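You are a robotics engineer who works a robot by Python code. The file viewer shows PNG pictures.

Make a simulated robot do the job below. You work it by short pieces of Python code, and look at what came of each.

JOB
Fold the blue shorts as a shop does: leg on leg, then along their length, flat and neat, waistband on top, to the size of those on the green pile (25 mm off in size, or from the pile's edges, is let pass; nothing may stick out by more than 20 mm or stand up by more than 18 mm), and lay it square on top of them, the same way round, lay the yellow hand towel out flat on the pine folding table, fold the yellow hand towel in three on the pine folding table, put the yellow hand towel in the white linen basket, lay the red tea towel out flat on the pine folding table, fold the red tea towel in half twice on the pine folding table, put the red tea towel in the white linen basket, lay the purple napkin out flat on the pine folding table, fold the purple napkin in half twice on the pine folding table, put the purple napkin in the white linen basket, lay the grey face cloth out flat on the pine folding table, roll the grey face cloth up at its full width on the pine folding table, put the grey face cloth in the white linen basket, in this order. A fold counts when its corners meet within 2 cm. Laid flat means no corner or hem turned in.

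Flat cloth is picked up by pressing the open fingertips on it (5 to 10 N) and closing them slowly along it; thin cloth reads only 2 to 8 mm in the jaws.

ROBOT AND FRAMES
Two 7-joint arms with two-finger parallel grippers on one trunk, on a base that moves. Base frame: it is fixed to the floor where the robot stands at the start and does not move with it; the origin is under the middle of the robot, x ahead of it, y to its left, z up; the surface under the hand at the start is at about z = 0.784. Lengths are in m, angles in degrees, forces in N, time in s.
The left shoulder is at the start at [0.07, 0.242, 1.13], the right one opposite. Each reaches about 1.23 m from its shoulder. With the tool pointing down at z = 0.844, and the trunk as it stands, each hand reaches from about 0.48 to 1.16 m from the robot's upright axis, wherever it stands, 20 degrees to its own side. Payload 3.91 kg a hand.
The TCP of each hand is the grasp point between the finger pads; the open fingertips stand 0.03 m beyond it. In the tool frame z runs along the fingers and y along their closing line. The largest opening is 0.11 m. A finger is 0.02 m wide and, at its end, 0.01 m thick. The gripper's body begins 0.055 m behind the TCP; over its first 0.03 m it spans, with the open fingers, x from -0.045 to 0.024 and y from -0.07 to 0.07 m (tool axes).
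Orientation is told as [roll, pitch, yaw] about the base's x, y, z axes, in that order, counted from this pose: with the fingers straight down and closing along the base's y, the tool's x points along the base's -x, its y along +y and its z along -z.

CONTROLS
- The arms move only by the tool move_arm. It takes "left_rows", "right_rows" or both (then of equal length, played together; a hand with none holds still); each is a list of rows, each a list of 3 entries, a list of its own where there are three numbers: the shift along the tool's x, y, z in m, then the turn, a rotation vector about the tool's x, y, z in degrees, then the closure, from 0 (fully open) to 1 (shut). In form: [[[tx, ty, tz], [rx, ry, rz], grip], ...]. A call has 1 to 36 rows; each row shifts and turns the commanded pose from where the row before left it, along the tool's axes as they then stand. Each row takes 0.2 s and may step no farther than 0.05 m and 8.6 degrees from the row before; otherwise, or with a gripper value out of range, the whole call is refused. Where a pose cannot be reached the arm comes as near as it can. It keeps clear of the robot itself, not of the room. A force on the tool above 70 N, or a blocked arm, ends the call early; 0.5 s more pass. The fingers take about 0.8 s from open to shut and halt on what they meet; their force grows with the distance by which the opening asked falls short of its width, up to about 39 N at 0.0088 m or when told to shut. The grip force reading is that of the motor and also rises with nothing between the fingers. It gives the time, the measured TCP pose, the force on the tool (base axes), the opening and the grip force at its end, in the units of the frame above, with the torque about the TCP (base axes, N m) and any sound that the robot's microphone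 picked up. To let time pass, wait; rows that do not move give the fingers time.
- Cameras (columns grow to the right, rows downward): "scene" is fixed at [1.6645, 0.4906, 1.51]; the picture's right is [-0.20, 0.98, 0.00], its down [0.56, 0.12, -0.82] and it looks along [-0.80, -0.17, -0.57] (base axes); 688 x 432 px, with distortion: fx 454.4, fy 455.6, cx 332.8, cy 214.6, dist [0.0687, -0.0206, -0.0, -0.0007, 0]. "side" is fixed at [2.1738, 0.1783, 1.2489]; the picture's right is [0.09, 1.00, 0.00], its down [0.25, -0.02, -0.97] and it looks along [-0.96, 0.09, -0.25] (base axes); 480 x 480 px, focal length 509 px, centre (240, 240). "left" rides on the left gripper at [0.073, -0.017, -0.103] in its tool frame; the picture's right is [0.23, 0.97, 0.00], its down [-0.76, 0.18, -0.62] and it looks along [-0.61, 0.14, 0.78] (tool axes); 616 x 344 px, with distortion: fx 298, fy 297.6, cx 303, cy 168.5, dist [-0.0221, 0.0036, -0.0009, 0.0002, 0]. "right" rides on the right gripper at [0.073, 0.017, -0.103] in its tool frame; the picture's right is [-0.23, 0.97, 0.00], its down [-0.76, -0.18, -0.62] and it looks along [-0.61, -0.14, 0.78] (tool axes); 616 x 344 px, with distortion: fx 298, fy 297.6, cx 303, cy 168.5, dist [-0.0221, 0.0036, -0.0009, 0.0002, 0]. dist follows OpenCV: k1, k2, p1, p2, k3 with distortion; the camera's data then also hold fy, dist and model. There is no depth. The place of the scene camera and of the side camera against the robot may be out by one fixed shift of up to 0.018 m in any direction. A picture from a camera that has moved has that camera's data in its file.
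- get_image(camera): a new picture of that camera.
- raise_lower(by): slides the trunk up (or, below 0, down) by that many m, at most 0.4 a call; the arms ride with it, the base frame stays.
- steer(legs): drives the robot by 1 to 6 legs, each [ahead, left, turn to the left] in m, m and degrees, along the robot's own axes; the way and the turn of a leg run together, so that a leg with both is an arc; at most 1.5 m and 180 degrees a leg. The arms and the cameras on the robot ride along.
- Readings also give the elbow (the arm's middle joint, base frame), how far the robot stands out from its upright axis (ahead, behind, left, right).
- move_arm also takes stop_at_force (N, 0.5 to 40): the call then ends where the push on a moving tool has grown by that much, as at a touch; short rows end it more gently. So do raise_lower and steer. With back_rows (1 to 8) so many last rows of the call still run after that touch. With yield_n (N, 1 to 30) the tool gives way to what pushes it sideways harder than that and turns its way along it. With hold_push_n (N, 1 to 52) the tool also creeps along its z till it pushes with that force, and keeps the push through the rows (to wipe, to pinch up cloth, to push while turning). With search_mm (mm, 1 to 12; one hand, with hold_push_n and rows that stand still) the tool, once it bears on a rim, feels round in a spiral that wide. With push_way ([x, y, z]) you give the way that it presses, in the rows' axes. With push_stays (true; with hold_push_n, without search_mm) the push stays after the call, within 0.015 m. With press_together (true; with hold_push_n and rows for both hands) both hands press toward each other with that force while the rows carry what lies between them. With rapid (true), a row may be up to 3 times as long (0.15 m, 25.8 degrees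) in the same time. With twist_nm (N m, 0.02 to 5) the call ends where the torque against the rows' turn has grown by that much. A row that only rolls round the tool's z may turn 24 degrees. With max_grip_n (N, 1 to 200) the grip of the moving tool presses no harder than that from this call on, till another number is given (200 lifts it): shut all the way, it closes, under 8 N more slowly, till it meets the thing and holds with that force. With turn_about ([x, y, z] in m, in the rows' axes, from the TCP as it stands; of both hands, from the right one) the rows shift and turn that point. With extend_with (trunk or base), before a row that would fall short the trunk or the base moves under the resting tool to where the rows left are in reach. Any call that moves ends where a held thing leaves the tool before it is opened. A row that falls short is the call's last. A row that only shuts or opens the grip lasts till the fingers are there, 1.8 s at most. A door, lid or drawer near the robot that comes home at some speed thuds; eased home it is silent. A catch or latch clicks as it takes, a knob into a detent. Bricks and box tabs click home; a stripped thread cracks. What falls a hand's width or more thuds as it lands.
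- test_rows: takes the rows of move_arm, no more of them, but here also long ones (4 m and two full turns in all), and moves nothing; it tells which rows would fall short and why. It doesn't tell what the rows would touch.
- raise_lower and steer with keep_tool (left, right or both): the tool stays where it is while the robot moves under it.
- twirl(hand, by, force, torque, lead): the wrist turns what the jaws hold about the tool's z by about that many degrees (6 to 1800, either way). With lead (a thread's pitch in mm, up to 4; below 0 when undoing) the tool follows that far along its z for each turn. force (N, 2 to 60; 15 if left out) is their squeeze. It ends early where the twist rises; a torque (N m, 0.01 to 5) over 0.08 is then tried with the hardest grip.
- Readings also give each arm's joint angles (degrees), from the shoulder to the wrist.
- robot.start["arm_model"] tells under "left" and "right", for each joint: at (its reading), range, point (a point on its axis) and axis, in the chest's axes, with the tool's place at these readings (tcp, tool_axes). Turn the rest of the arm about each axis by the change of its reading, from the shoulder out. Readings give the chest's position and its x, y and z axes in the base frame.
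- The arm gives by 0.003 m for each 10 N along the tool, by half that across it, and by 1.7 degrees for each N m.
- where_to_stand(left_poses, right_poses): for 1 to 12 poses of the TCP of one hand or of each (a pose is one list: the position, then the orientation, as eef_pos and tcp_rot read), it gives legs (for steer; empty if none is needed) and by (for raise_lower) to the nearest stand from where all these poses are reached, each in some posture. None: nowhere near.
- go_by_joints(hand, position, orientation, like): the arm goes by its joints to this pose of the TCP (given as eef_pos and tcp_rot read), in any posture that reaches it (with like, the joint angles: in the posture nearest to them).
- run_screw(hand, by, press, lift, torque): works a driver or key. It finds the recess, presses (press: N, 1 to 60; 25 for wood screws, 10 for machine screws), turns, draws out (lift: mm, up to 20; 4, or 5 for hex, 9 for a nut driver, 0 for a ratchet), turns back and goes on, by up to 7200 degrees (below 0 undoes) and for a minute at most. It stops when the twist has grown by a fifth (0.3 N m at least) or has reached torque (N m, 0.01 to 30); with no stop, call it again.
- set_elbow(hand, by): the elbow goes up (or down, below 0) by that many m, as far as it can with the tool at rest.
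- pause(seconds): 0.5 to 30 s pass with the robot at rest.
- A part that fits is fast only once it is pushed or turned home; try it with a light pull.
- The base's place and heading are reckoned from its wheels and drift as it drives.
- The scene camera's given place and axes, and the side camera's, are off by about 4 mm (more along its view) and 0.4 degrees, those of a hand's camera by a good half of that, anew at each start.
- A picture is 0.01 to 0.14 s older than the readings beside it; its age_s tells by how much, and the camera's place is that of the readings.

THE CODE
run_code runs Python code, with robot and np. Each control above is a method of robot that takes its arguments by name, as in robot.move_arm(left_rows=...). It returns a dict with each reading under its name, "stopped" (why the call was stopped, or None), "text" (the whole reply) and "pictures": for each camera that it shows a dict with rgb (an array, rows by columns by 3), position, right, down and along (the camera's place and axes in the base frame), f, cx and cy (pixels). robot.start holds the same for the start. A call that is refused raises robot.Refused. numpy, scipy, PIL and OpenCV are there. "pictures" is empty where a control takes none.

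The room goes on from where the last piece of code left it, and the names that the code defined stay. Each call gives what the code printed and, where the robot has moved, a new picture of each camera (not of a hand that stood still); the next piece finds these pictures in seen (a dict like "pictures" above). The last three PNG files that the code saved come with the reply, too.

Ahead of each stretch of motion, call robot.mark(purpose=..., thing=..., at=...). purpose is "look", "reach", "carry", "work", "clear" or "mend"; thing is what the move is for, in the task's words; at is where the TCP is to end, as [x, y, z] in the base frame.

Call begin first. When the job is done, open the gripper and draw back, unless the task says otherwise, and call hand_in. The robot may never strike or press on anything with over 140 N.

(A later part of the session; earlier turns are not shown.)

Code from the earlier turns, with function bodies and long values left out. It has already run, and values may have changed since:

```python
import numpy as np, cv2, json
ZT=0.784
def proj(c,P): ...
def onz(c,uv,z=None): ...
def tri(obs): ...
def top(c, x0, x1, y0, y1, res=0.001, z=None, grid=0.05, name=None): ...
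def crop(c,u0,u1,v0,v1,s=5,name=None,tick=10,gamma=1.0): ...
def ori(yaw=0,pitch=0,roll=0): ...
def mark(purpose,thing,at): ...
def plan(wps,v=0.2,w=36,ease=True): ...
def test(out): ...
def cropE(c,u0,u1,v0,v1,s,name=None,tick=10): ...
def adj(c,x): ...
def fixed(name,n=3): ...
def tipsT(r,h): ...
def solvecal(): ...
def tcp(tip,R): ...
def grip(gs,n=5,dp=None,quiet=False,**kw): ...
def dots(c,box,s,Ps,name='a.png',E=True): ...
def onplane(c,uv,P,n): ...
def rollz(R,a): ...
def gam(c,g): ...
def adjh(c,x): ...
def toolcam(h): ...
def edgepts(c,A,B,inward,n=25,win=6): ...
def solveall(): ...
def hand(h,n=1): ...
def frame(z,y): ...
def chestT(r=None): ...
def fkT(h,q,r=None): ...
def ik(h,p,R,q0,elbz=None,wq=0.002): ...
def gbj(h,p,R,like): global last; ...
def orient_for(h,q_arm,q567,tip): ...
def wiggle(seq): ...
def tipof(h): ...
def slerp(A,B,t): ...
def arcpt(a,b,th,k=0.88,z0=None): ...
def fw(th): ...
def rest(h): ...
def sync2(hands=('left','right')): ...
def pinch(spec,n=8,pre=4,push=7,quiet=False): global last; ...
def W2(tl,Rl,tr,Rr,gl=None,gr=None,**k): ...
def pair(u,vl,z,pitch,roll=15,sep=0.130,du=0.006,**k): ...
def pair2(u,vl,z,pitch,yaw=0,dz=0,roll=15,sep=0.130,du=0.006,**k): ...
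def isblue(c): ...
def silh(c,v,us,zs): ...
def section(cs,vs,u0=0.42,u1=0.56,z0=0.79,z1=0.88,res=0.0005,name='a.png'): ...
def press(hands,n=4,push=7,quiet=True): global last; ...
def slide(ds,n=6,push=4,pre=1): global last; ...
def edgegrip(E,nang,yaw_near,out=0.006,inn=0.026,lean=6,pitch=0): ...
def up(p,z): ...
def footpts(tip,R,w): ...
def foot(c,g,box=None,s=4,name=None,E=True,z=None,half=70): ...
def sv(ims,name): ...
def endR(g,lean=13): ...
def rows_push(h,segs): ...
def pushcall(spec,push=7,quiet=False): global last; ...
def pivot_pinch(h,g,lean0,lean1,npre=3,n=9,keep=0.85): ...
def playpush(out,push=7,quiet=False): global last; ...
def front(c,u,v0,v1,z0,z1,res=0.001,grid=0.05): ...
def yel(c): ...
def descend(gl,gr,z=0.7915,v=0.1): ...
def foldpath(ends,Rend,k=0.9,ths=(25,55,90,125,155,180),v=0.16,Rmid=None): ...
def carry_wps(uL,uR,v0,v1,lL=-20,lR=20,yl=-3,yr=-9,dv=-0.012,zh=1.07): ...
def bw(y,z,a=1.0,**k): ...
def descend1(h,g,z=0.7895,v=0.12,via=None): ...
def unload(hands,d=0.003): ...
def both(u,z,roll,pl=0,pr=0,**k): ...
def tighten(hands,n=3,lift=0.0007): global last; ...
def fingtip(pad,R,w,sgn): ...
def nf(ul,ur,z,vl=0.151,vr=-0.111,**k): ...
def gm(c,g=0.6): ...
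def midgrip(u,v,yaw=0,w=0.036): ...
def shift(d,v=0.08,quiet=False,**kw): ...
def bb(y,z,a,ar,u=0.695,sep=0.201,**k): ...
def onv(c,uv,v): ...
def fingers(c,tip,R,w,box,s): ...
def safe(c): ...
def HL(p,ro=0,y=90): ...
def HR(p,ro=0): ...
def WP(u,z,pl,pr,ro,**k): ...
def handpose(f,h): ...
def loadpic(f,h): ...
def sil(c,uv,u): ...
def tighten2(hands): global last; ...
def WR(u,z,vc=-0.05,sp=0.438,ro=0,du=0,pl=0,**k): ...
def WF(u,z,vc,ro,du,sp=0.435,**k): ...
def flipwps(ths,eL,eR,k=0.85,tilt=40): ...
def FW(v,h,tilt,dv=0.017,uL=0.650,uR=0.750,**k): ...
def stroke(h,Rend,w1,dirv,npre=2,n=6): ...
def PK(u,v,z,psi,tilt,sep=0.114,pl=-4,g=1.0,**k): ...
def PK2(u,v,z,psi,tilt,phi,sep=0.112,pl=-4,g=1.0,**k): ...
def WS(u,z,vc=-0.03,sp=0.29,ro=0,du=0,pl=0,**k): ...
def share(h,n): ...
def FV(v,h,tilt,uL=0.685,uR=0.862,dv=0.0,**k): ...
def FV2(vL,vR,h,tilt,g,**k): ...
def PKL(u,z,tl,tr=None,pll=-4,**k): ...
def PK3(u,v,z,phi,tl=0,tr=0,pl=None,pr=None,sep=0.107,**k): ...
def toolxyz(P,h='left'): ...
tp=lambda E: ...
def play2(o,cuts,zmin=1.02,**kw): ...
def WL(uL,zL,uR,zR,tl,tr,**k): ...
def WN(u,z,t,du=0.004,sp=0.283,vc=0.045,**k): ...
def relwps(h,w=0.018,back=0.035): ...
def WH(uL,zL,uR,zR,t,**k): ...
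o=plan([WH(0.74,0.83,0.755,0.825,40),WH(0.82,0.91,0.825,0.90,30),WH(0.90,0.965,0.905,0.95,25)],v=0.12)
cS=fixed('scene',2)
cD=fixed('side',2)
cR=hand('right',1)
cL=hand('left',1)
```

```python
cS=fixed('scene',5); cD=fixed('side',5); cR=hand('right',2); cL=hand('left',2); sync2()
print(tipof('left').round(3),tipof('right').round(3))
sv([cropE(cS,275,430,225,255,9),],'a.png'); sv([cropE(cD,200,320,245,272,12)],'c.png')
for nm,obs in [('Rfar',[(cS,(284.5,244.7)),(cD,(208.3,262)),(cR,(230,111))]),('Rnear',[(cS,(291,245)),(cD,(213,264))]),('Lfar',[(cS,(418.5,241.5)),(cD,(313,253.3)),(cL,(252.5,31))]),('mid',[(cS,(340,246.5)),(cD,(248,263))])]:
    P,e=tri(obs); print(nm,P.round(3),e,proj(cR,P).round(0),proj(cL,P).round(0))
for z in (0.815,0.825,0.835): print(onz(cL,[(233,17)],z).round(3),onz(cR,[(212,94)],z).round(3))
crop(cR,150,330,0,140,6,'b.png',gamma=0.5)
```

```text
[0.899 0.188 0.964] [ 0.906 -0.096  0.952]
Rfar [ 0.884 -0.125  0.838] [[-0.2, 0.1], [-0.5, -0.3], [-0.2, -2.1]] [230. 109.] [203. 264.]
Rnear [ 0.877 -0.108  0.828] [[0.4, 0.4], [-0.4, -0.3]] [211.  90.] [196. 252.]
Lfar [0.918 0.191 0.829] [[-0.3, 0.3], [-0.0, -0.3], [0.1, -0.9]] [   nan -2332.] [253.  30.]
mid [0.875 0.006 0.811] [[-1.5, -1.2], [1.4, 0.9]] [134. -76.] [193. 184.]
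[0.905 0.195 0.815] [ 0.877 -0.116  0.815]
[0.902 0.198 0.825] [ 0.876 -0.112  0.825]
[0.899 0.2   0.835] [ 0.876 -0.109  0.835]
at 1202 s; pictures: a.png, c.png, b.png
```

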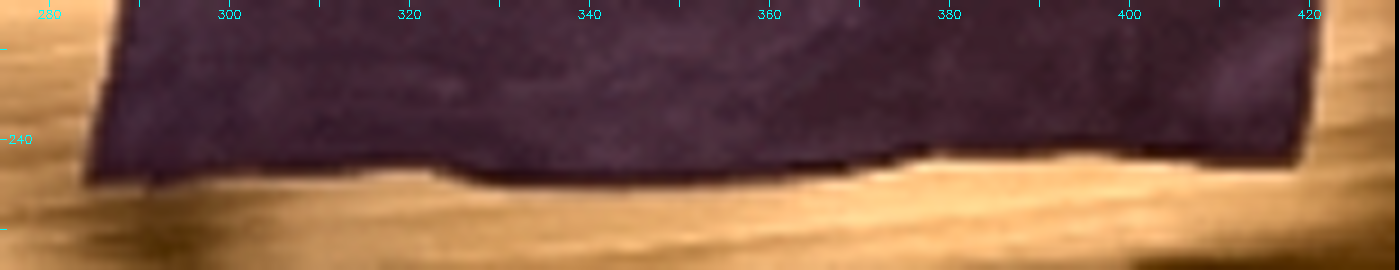

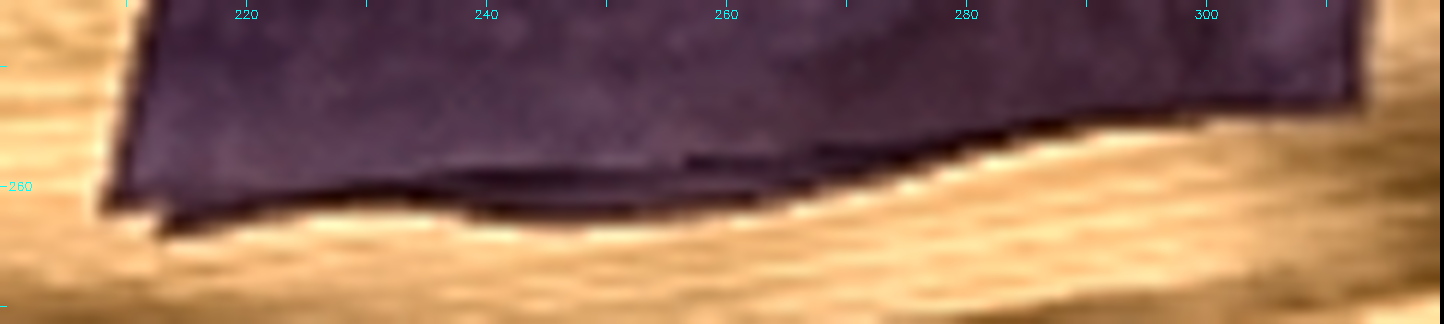

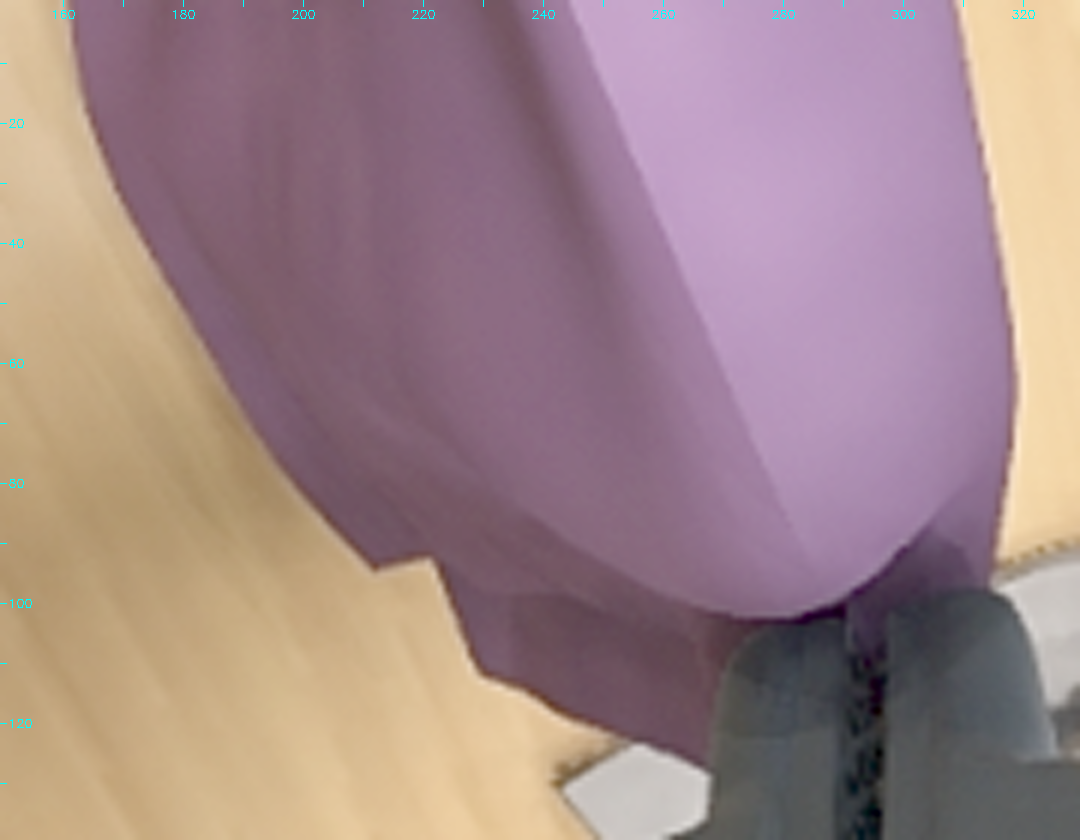

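```python
def WH2(uL,zL,uR,zR,t,**k):
    dv=np.sqrt(0.2855**2-(uL-uR)**2-(zL-zR)**2); a=np.degrees(np.arctan2(zR-zL,dv))
    return W2([uL,0.046+dv/2,zL],ori(-90,2-a*0.8,t),[uR,0.046-dv/2,zR],ori(-90,-4-a*0.8,t),1.0,1.0,**k)
mark('work','purple napkin',[0.72,-0.096,0.82])
o=plan([WH2(0.905,0.928,0.905,0.968,32,v=0.07),WH2(0.865,0.90,0.855,0.947,36),WH2(0.825,0.873,0.81,0.912,38),WH2(0.795,0.853,0.782,0.885,40)],v=0.09)
print(test(o)); r=play2(o,[],1.03)
cS=fixed('scene',2); cD=fixed('side',2); cR=hand('right',1); cL=hand('left',1)
sv([crop(cS,265,445,170,280,5,gamma=0.55),crop(cD,185,325,200,285,5,gamma=0.55)],'a.png'); sv([cropE(cL,170,450,0,190,3),cropE(cR,140,420,0,190,3)],'b.png')
```

```text
every row is in reach
t 1205.1 stopped: None
L [0.7781 0.1878 0.8745] ypr [-89.8  -3.4  39.9] F [-0.1  0.5  0.2] w 0.0022 g 12.1 q [58, 53, -82, 108, 30, -58, -19] elb [0.36 0.58 1.13]
R [ 0.7625 -0.0912  0.9079] ypr [-90.   -9.5  39.9] F [-0.5 -0.7 -0.4] w 0.0018 g 12.6 q [96, 19, -128, 105, -138, 67, 15] elb [ 0.58 -0.47  1.34]
chest [-0.021 -0.075  1.31 ]
  > left joints allow a turn about the tool's z of: [200.0, -270.0]
  > right joints allow a turn about the tool's z of: [190.0, -200.0]
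  > stops so far: 2
  ! off left [ 0.0024 -0.0012 -0.0014] 0.3
at 1205 s; pictures: scene, right, left, side, a.png, b.png
```

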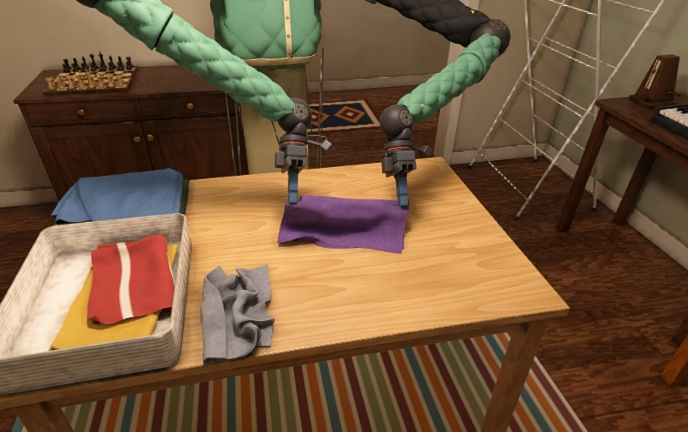

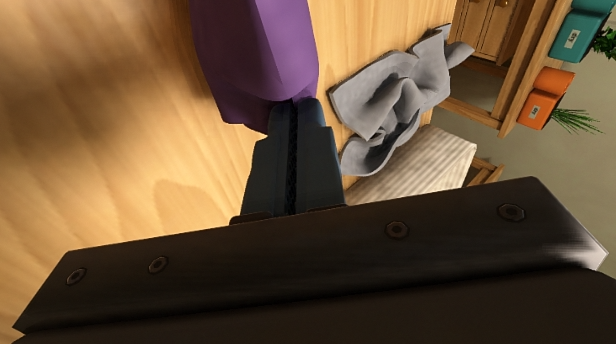

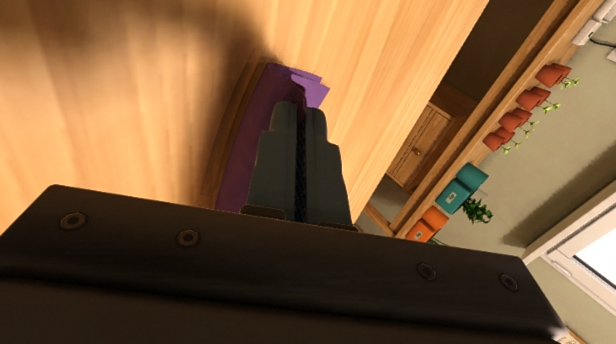

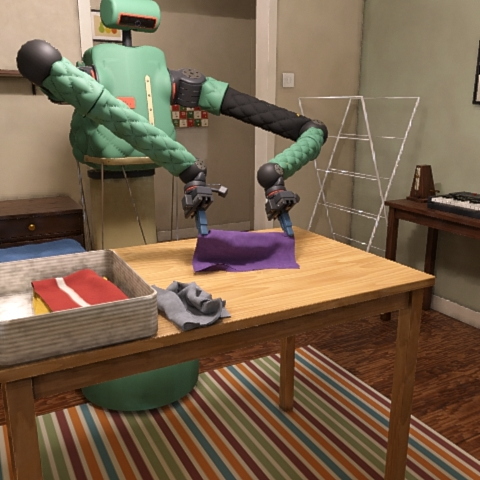

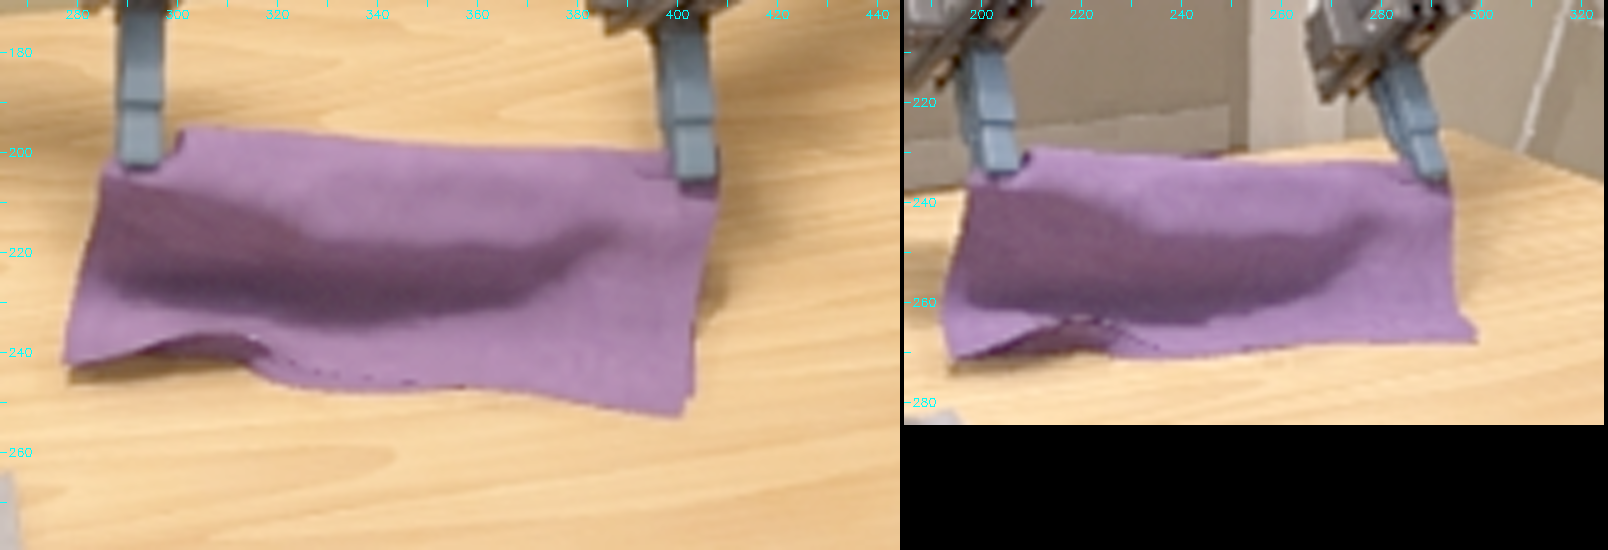

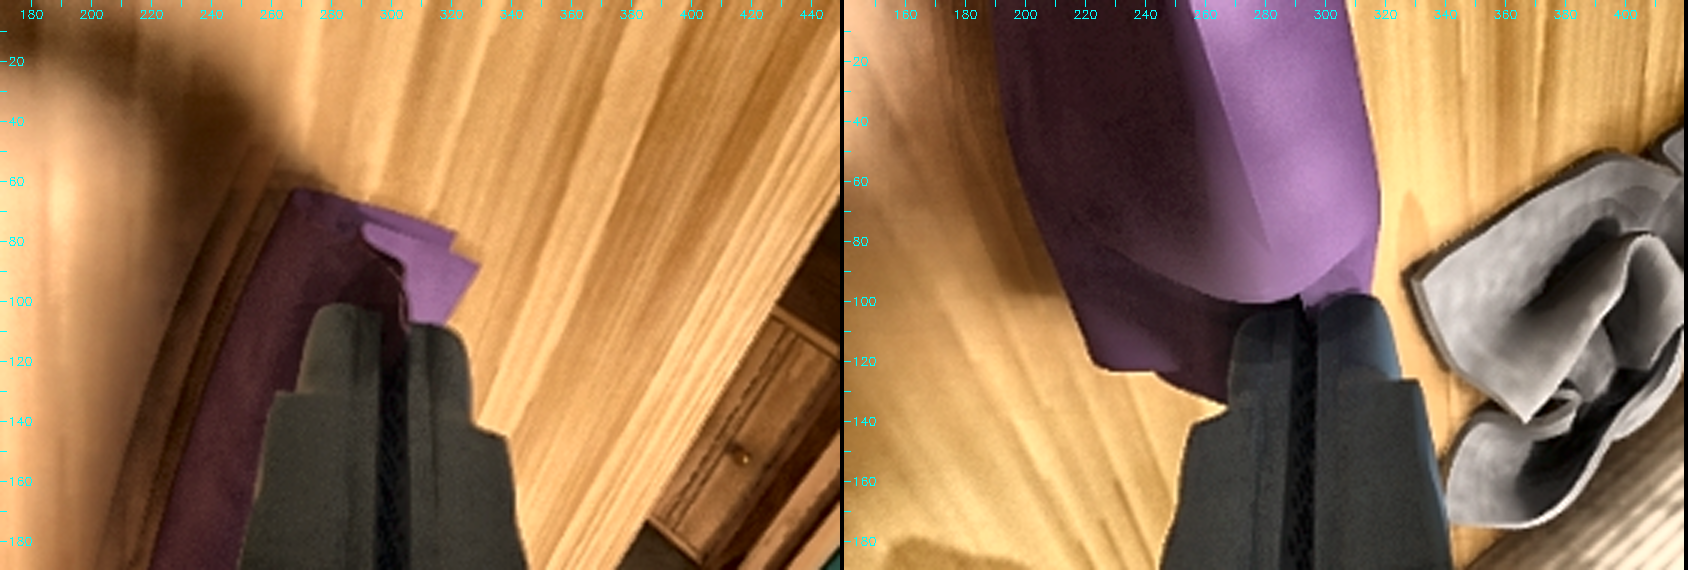

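```python
print(onz(cR,[(222,121)],0.787).round(3))
o=plan([WH2(0.78,0.845,0.772,0.905,40,v=0.05),WH2(0.755,0.832,0.735,0.915,40)],v=0.06)
print(test(o)); r=play2(o,[],1.03)
cS=fixed('scene',2); cD=fixed('side',2); cR=hand('right',1); cL=hand('left',1)
sv([crop(cS,255,435,160,270,5,gamma=0.55),crop(cD,175,315,200,285,5,gamma=0.55)],'a.png'); sv([cropE(cL,170,450,0,190,3),cropE(cR,140,420,0,190,3)],'b.png')
```

```text
[ 0.779 -0.142  0.787]
every row is in reach
t 1207.3 stopped: None
L [0.7366 0.1872 0.8556] ypr [-89.9 -11.6  40.1] F [ 0.7 -0.3 -0.6] w 0.0022 g 12.2 q [53, 56, -81, 111, 28, -50, -13] elb [0.32 0.59 1.12]
R [ 0.7144 -0.0836  0.9371] ypr [-90.  -17.9  40. ] F [-0.1  0.4  0. ] w 0.0018 g 12.8 q [99, 16, -129, 110, -134, 77, 14] elb [ 0.58 -0.44  1.38]
chest [-0.023 -0.075  1.315]
  > left joints allow a turn about the tool's z of: [210.0, -270.0]
  > right joints allow a turn about the tool's z of: [190.0, -200.0]
  > stops so far: 2
at 1208 s; pictures: scene, right, left, side, a.png, b.png
```

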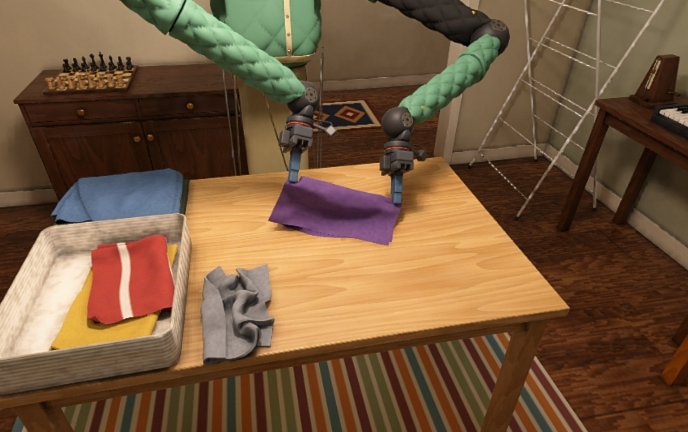

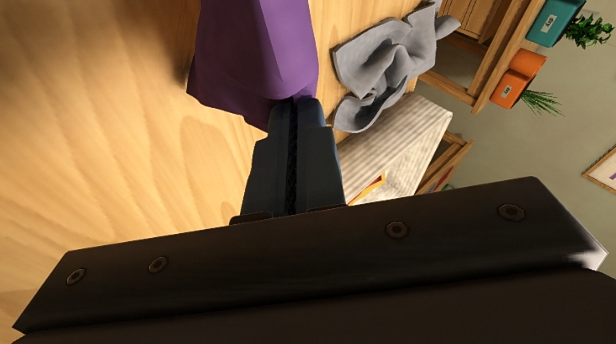

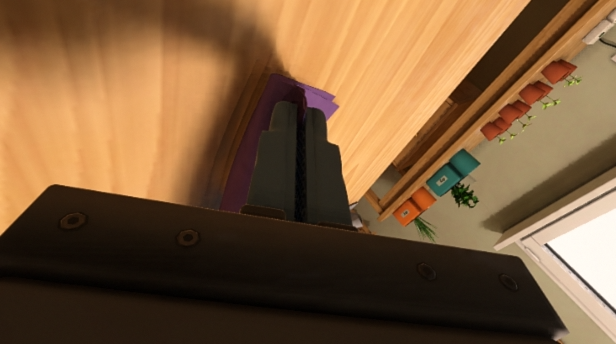

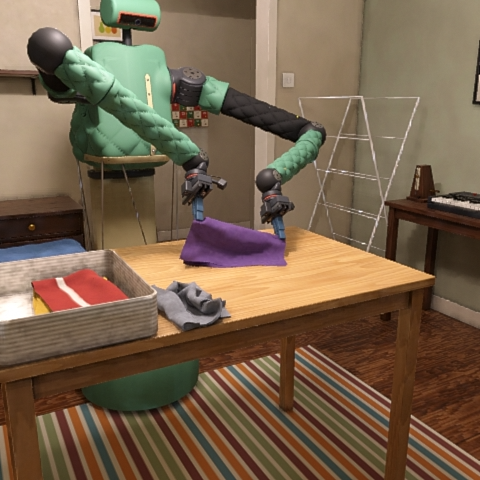

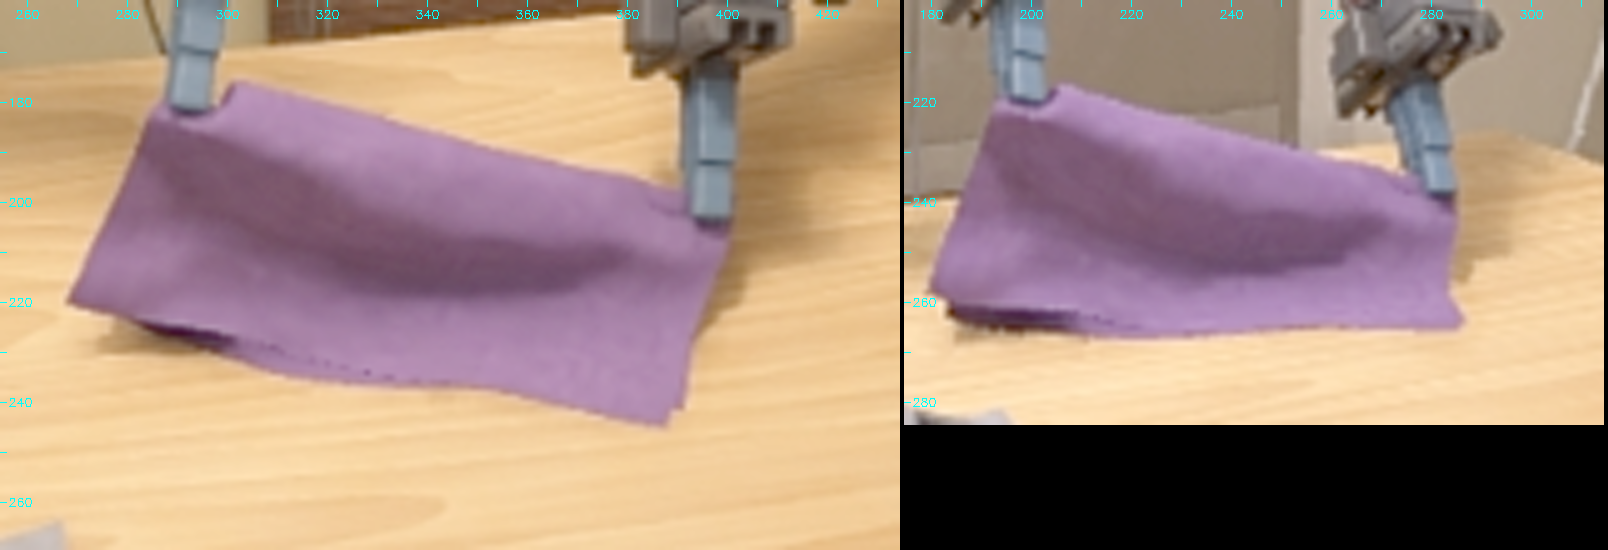

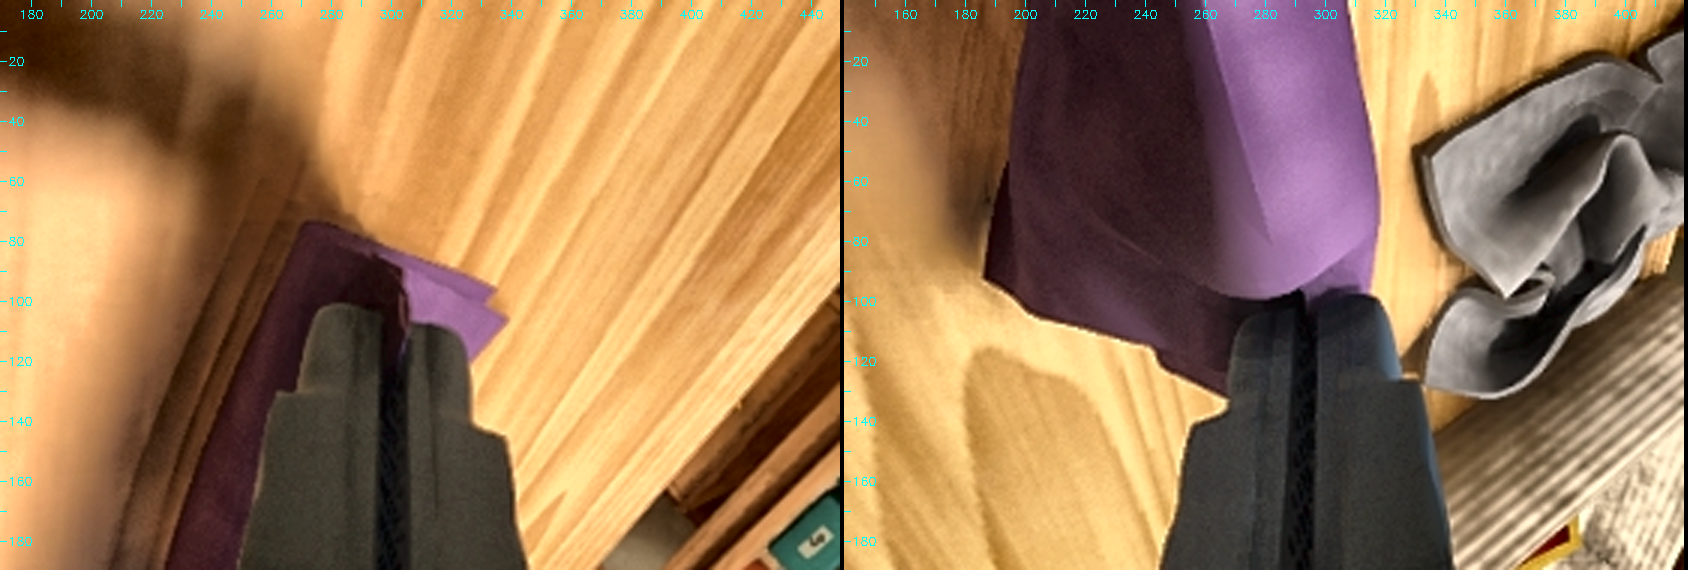

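```python
cS=fixed('scene',5); cD=fixed('side',6); cR=hand('right',3); sync2()
for z in (0.786,0.795,0.805,0.815):
    P=onz(cR,[(187,92)],z); print(P.round(3),np.linalg.norm(P-tipof('right')).round(3),proj(cD,P).round(1),proj(cS,P).round(1))
print(tri([(cS,(268,220)),(cD,(180,258))]))
sv([cropE(cD,172,222,245,275,16),cropE(cR,160,260,30,130,6)],'a.png'); cropE(cS,260,320,205,240,16,'b.png')
```

```text
[ 0.723 -0.141  0.786] 0.139 [181.3 264.7] [274.  223.4]
[ 0.721 -0.134  0.795] 0.129 [182.9 261.3] [276.1 219.9]
[ 0.718 -0.127  0.805] 0.118 [184.8 257.5] [278.4 215.9]
[ 0.715 -0.12   0.815] 0.107 [186.6 253.7] [280.8 212. ]
(array([ 0.74993529, -0.15505426,  0.81669275]), [[0.4, 0.4], [-0.4, -0.3]])
at 1208 s; pictures: a.png, b.png
```

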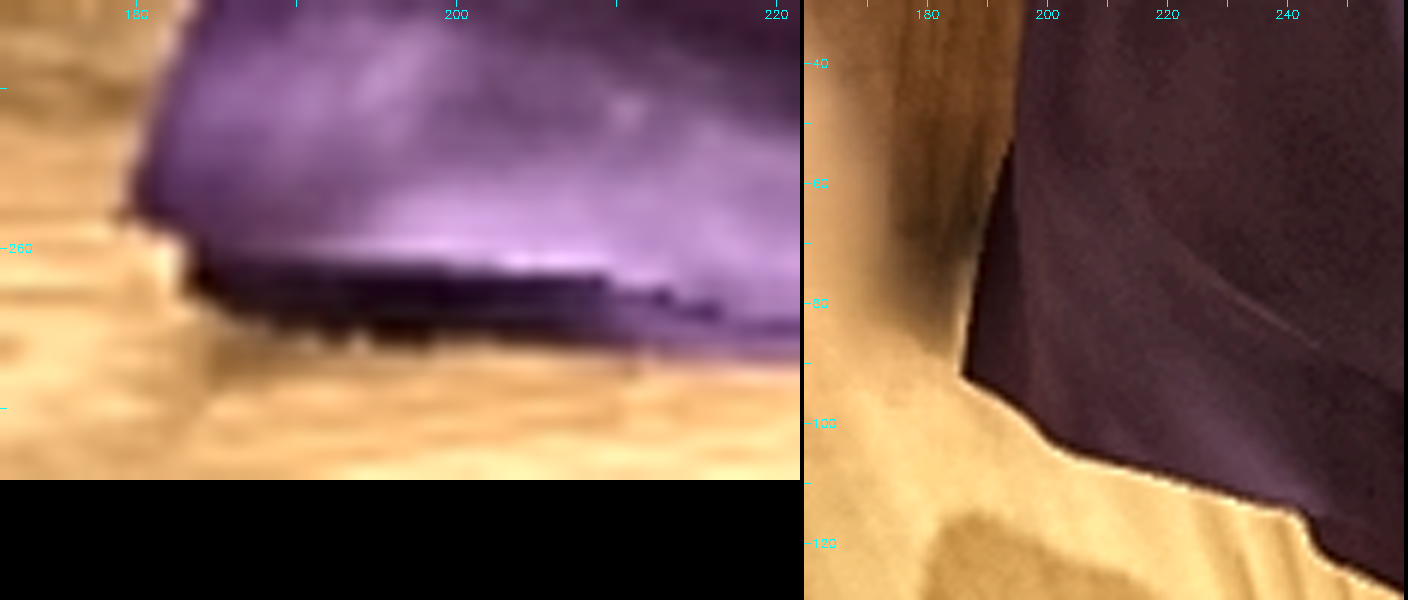

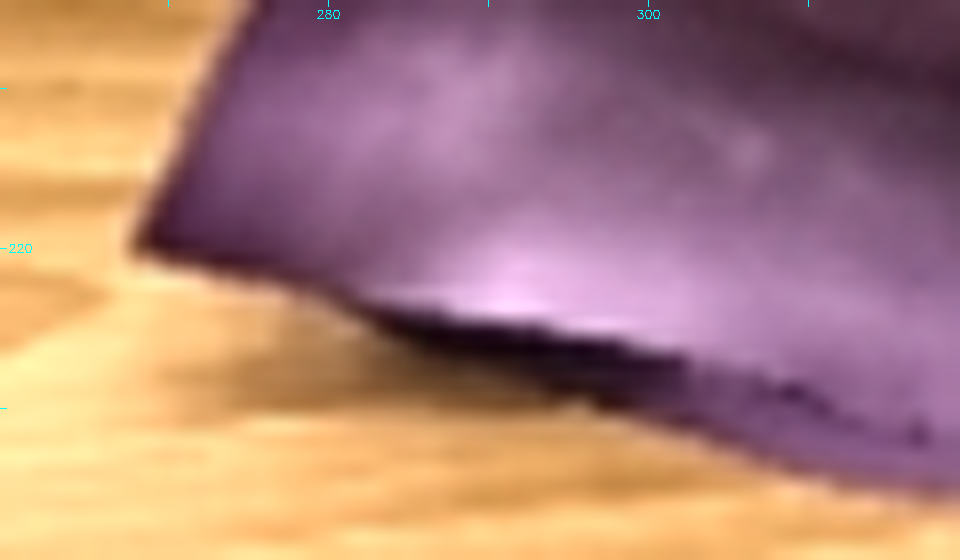

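```python
o=plan([WH2(0.735,0.812,0.715,0.938,40)],v=0.05)
print(test(o)); r=play2(o,[],1.03)
cS=fixed('scene',3); cD=fixed('side',4); cR=hand('right',2); cL=hand('left',1)
sv([crop(cS,245,425,150,260,5,gamma=0.55),crop(cD,165,305,195,280,5,gamma=0.55)],'a.png'); sv([cropE(cD,165,225,240,275,14),cropE(cR,140,330,0,150,4)],'b.png')
```

```text
every row is in reach
t 1209.2 stopped: None
L [0.7174 0.1815 0.834 ] ypr [-90.1 -19.2  40.1] F [-0.4 -0.6  0. ] w 0.0022 g 12.3 q [49, 57, -79, 111, 27, -43, -9] elb [0.3  0.6  1.11]
R [ 0.6959 -0.0719  0.9566] ypr [-90.2 -25.2  40.1] F [-0.5  0.5  0. ] w 0.0018 g 13.0 q [101, 12, -129, 111, -130, 83, 12] elb [ 0.58 -0.4   1.39]
chest [-0.023 -0.074  1.315]
  > left joints allow a turn about the tool's z of: [220.0, -260.0]
  > right joints allow a turn about the tool's z of: [190.0, -190.0]
  > stops so far: 2
at 1210 s; pictures: scene, right, left, side, a.png, b.png
```

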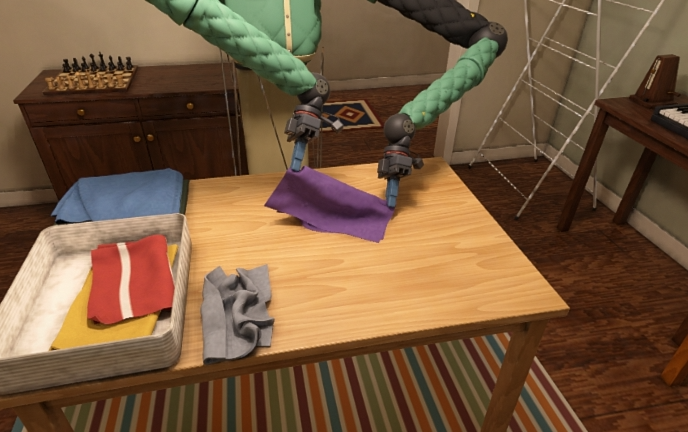

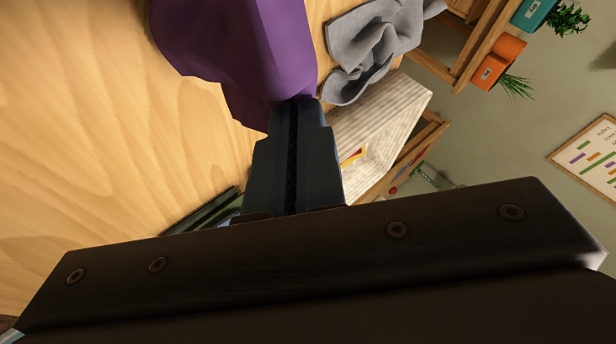

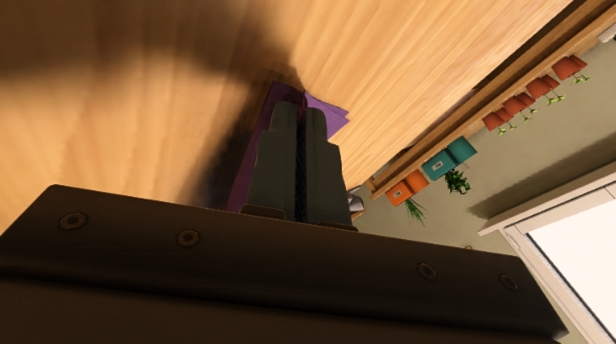

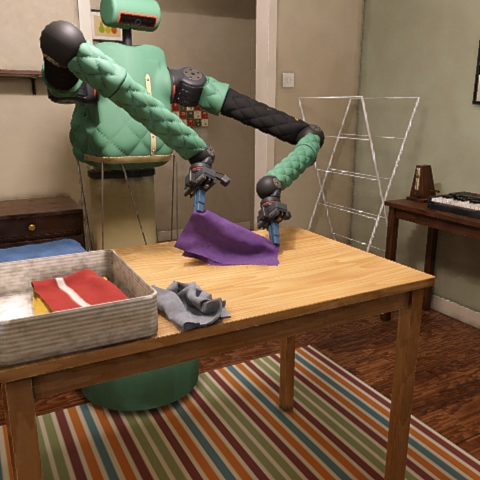

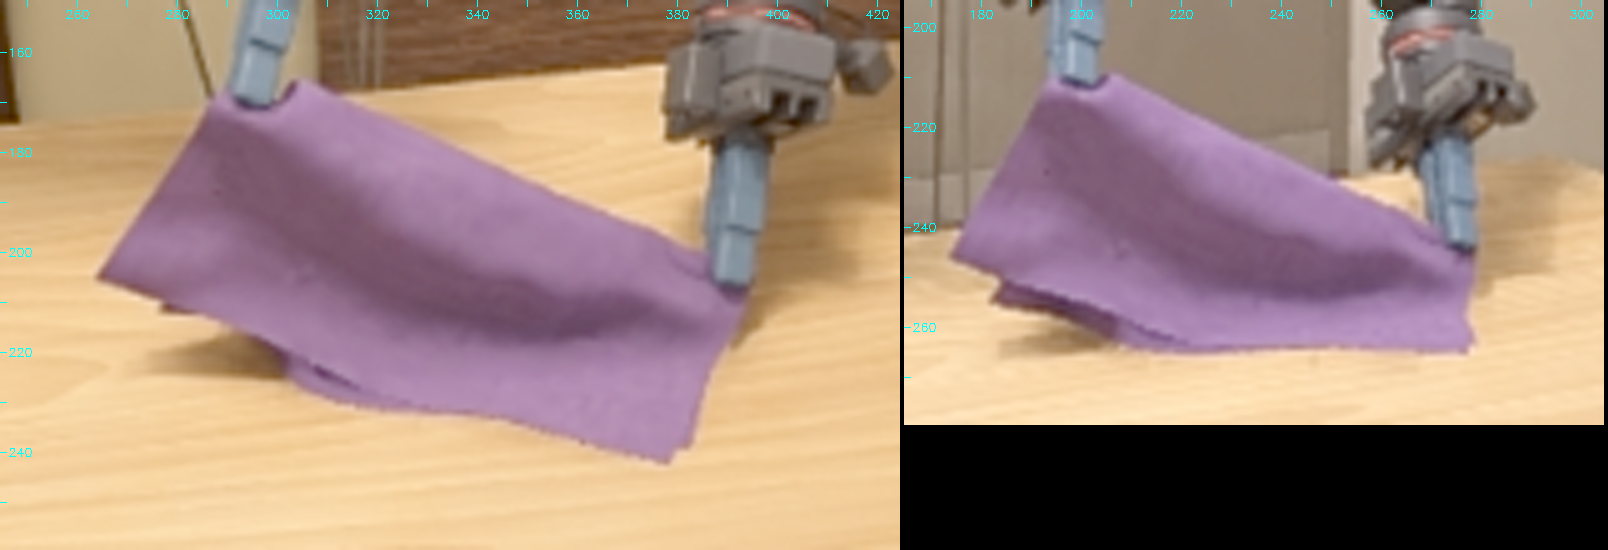

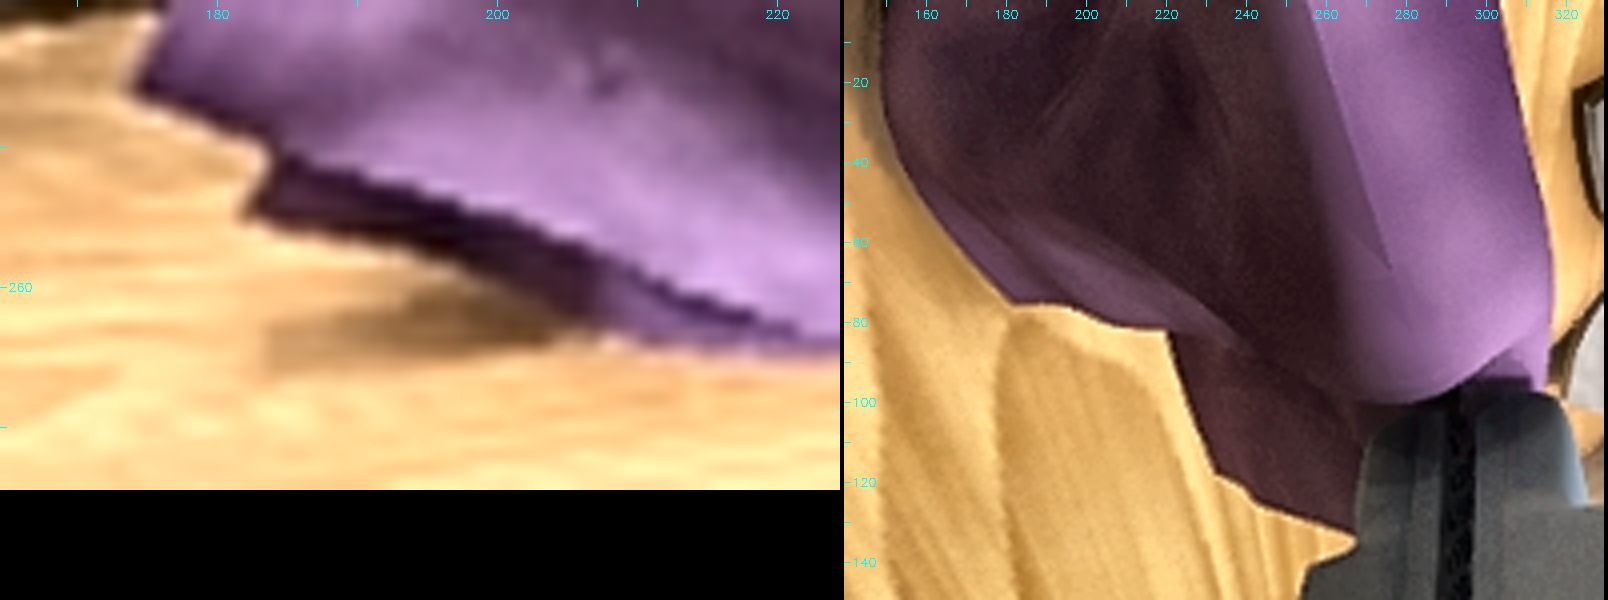

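```python
def WH3(u,z,t,vc=0.09,dz=-0.005,du=0.01,**k):
    return W2([u,vc+0.1425,z],ori(-90,1,t),[u+du,vc-0.1425,z+dz],ori(-90,-2,t),1.0,1.0,**k)
mark('mend','purple napkin',[1.14,-0.05,0.89])
o=plan([WH3(0.77,0.92,38,0.055,0.03,-0.01),WH3(0.90,0.975,38,0.08,0,0),WH3(1.10,0.97,48),WH3(1.175,0.945,54,v=0.12),WH3(1.175,0.87,56,v=0.12)],v=0.2)
print(test(o))
print(onz(cS,[(400,335),(560,311)],ZT))
```

```text
every row is in reach
[[1.14367412 0.07938481 0.784     ]
 [1.13815477 0.42786813 0.784     ]]
at 1210 s; pictures: scene, side
```

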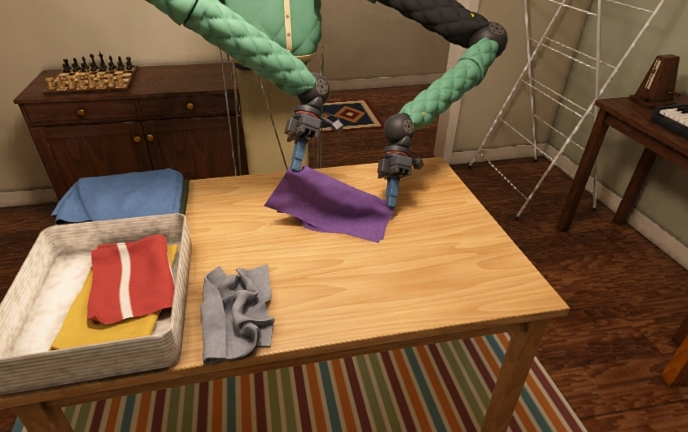

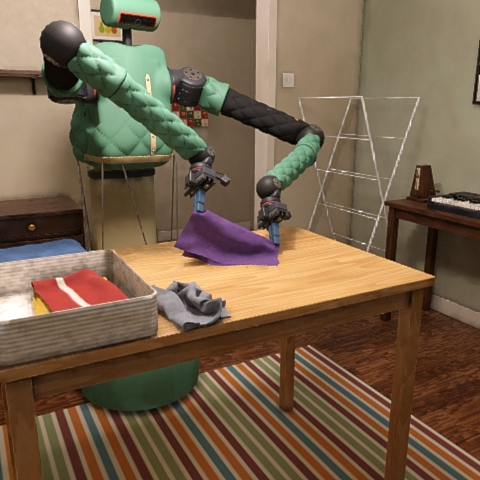

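```python
o=plan([WH3(0.77,0.92,38,0.055,0.03,-0.01),WH3(0.90,0.975,38,0.08,0,0),WH3(1.11,0.97,52),WH3(1.185,0.95,60,v=0.12),WH3(1.187,0.865,60,v=0.12)],v=0.2)
t=test(o); print(t)
if t.startswith('every'):
    r=play2(o,[],1.03)
    cS=fixed('scene',2); cD=fixed('side',2)
    sv([crop(cS,310,530,250,400,4,gamma=0.55),crop(cD,250,430,240,360,4,gamma=0.55)],'a.png')
```

```text
right hand would fall short: row 20 (row 20: the arm is stretched; short by 0.016 m and 0.0 degrees; the last pose is in reach with the trunk moved by -0.05 m; with extend_with the robot looks for a place from which the rows are in reach)
at 1210 s; pictures: scene, side
```

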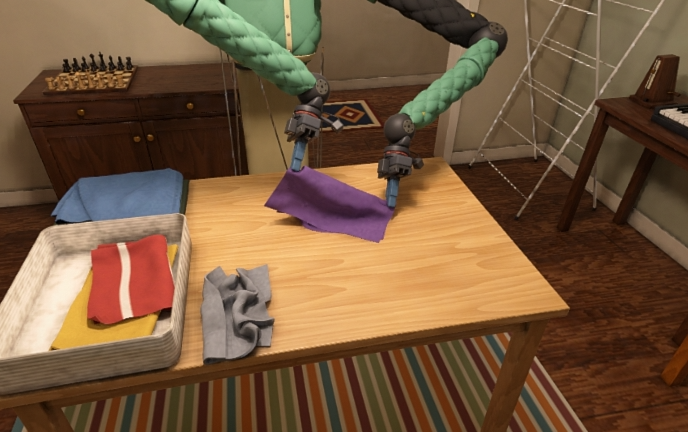

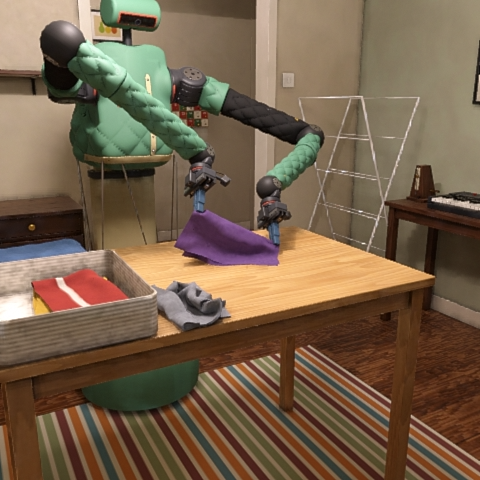

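```python
o=plan([WH3(0.77,0.92,38,0.055,0.03,-0.01),WH3(0.90,0.975,38,0.065,0,0),WH3(1.11,0.97,52,0.065),WH3(1.18,0.95,60,0.065,v=0.12),WH3(1.178,0.875,61,0.065,0,0.005,v=0.12)],v=0.2)
t=test(o); print(t)
if t.startswith('every'):
    r=play2(o,[],1.03)
    cS=fixed('scene',2); cD=fixed('side',2)
    sv([crop(cS,290,510,250,400,4,gamma=0.55),crop(cD,240,420,240,360,4,gamma=0.55)],'a.png')
```

```text
every row is in reach
t 1214.7 stopped: None
L [1.1539 0.2042 0.8878] ypr [-90.3   0.8  60.8] F [-0.2  0.1  0. ] w 0.0022 g 12.9 q [66, 22, -76, 43, 25, -25, -36] elb [0.52 0.34 1.11]
R [ 1.1593 -0.0759  0.8884] ypr [-89.9  -2.3  61. ] F [-0.1 -1.   0.2] w 0.0018 g 12.4 q [78, -2, -122, 28, -142, 27, -4] elb [ 0.58 -0.27  1.18]
chest [-0.02  -0.076  1.312]
  > left joints allow a turn about the tool's z of: [210.0, -360.0]
  > right joints allow a turn about the tool's z of: [190.0, -180.0]
  > stops so far: 2
  ! off left [ 0.0021 -0.003  -0.0017] 0.4
  ! off right [ 0.0026  0.0011 -0.0011] 0.3
at 1215 s; pictures: scene, right, left, side, a.png
```

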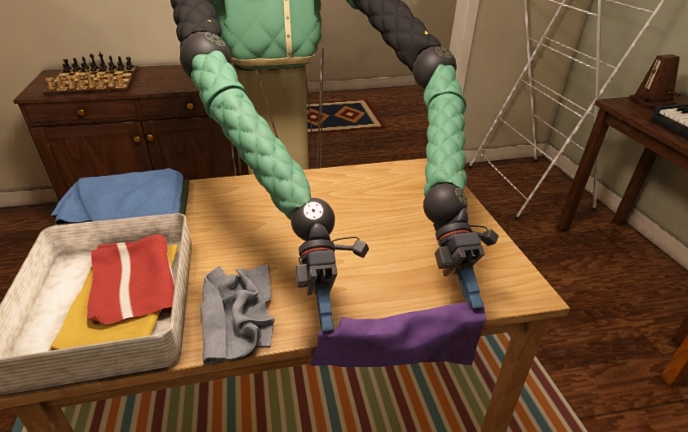

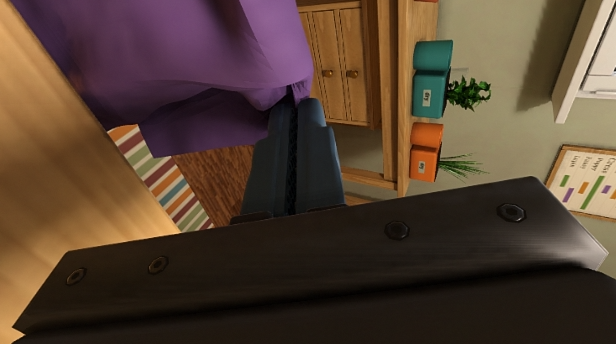

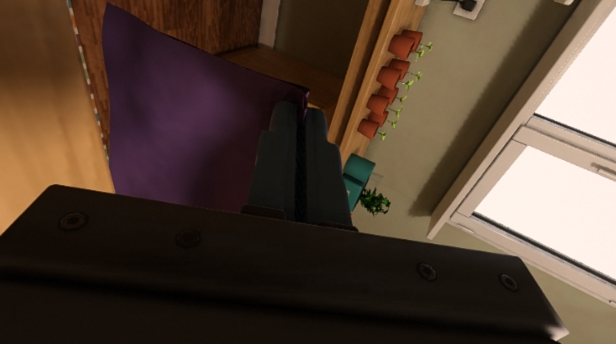

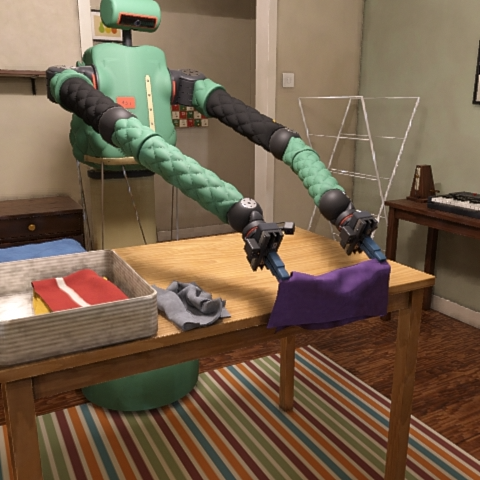

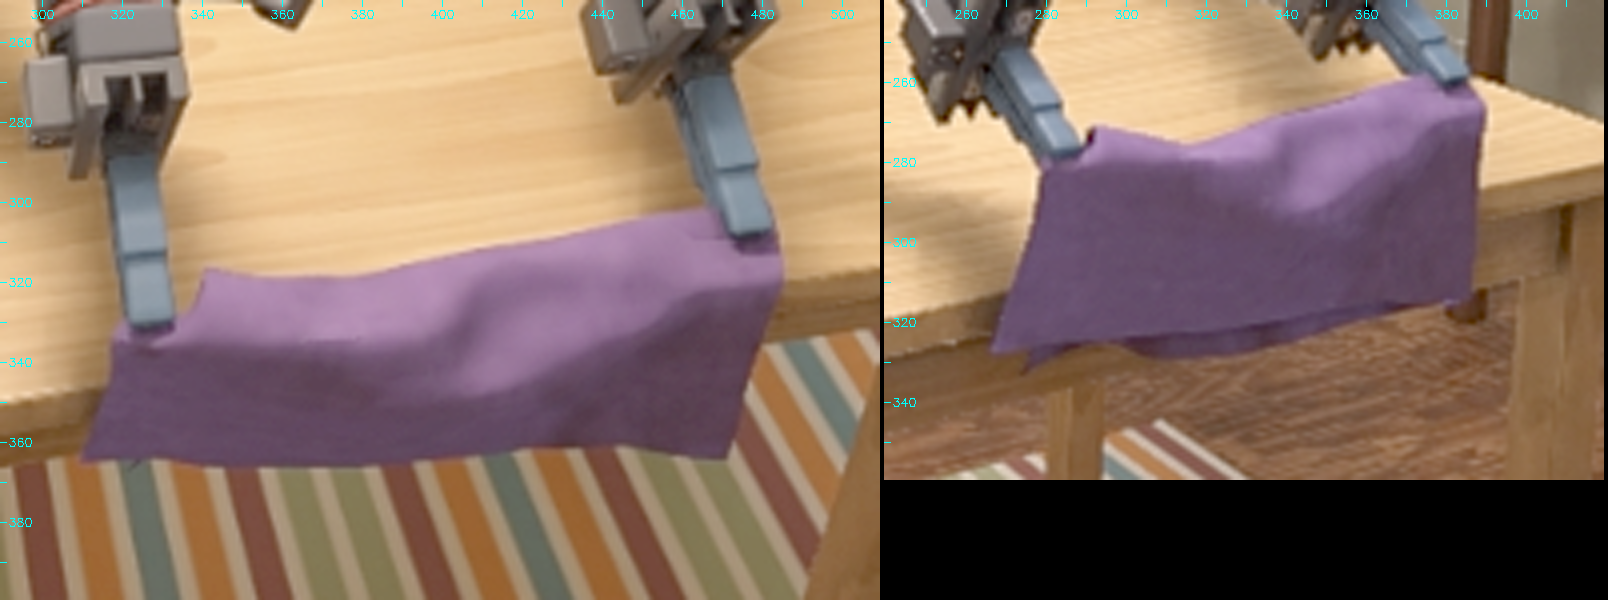

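```python
def WH4(u,z,t,vc=0.065,du=0.015,sp=0.289,**k):
    return W2([u,vc+sp/2,z],ori(-90,1,t),[u+du,vc-sp/2,z],ori(-90,-2,t),1.0,1.0,**k)
mark('work','purple napkin',[0.72,-0.08,0.82])
o=plan([WH4(1.15,0.85,58,du=0.008,v=0.08),WH4(1.10,0.825,54),WH4(1.02,0.81,50),WH4(0.93,0.804,47),WH4(0.74,0.797,45,du=0.02,v=0.18)],v=0.12)
t=test(o); print(t)
if t.startswith('every'):
    r=play2(o,[],1.03)
    cS=fixed('scene',3); cD=fixed('side',2); cR=hand('right',1); cL=hand('left',1)
    sv([crop(cS,275,440,180,280,6,gamma=0.6),top(cS,0.68,0.96,-0.17,0.27,res=0.0008,z=0.788)],'a.png'); sv([cropE(cL,200,520,0,170,3),cropE(cR,200,520,0,170,3)],'b.png')
```

```text
every row is in reach
t 1219.8 stopped: None
L [0.7214 0.2081 0.8181] ypr [-90.1   0.9  45. ] F [ 0.1 -0.1 -0.6] w 0.0022 g 13.2 q [46, 55, -78, 111, 13, -58, -15] elb [0.3  0.59 1.08]
R [ 0.7402 -0.0799  0.8193] ypr [-89.9  -2.2  44.9] F [-0.7  0.9 -1.1] w 0.0018 g 12.2 q [85, 20, -126, 103, -155, 66, 24] elb [ 0.57 -0.48  1.24]
chest [-0.023 -0.075  1.314]
  > left joints allow a turn about the tool's z of: [200.0, -270.0]
  > right joints allow a turn about the tool's z of: [170.0, -210.0]
  > stops so far: 2
  ! off left [ 0.0026 -0.001  -0.0001] 0.1
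at 1220 s; pictures: scene, right, left, side, a.png, b.png
```

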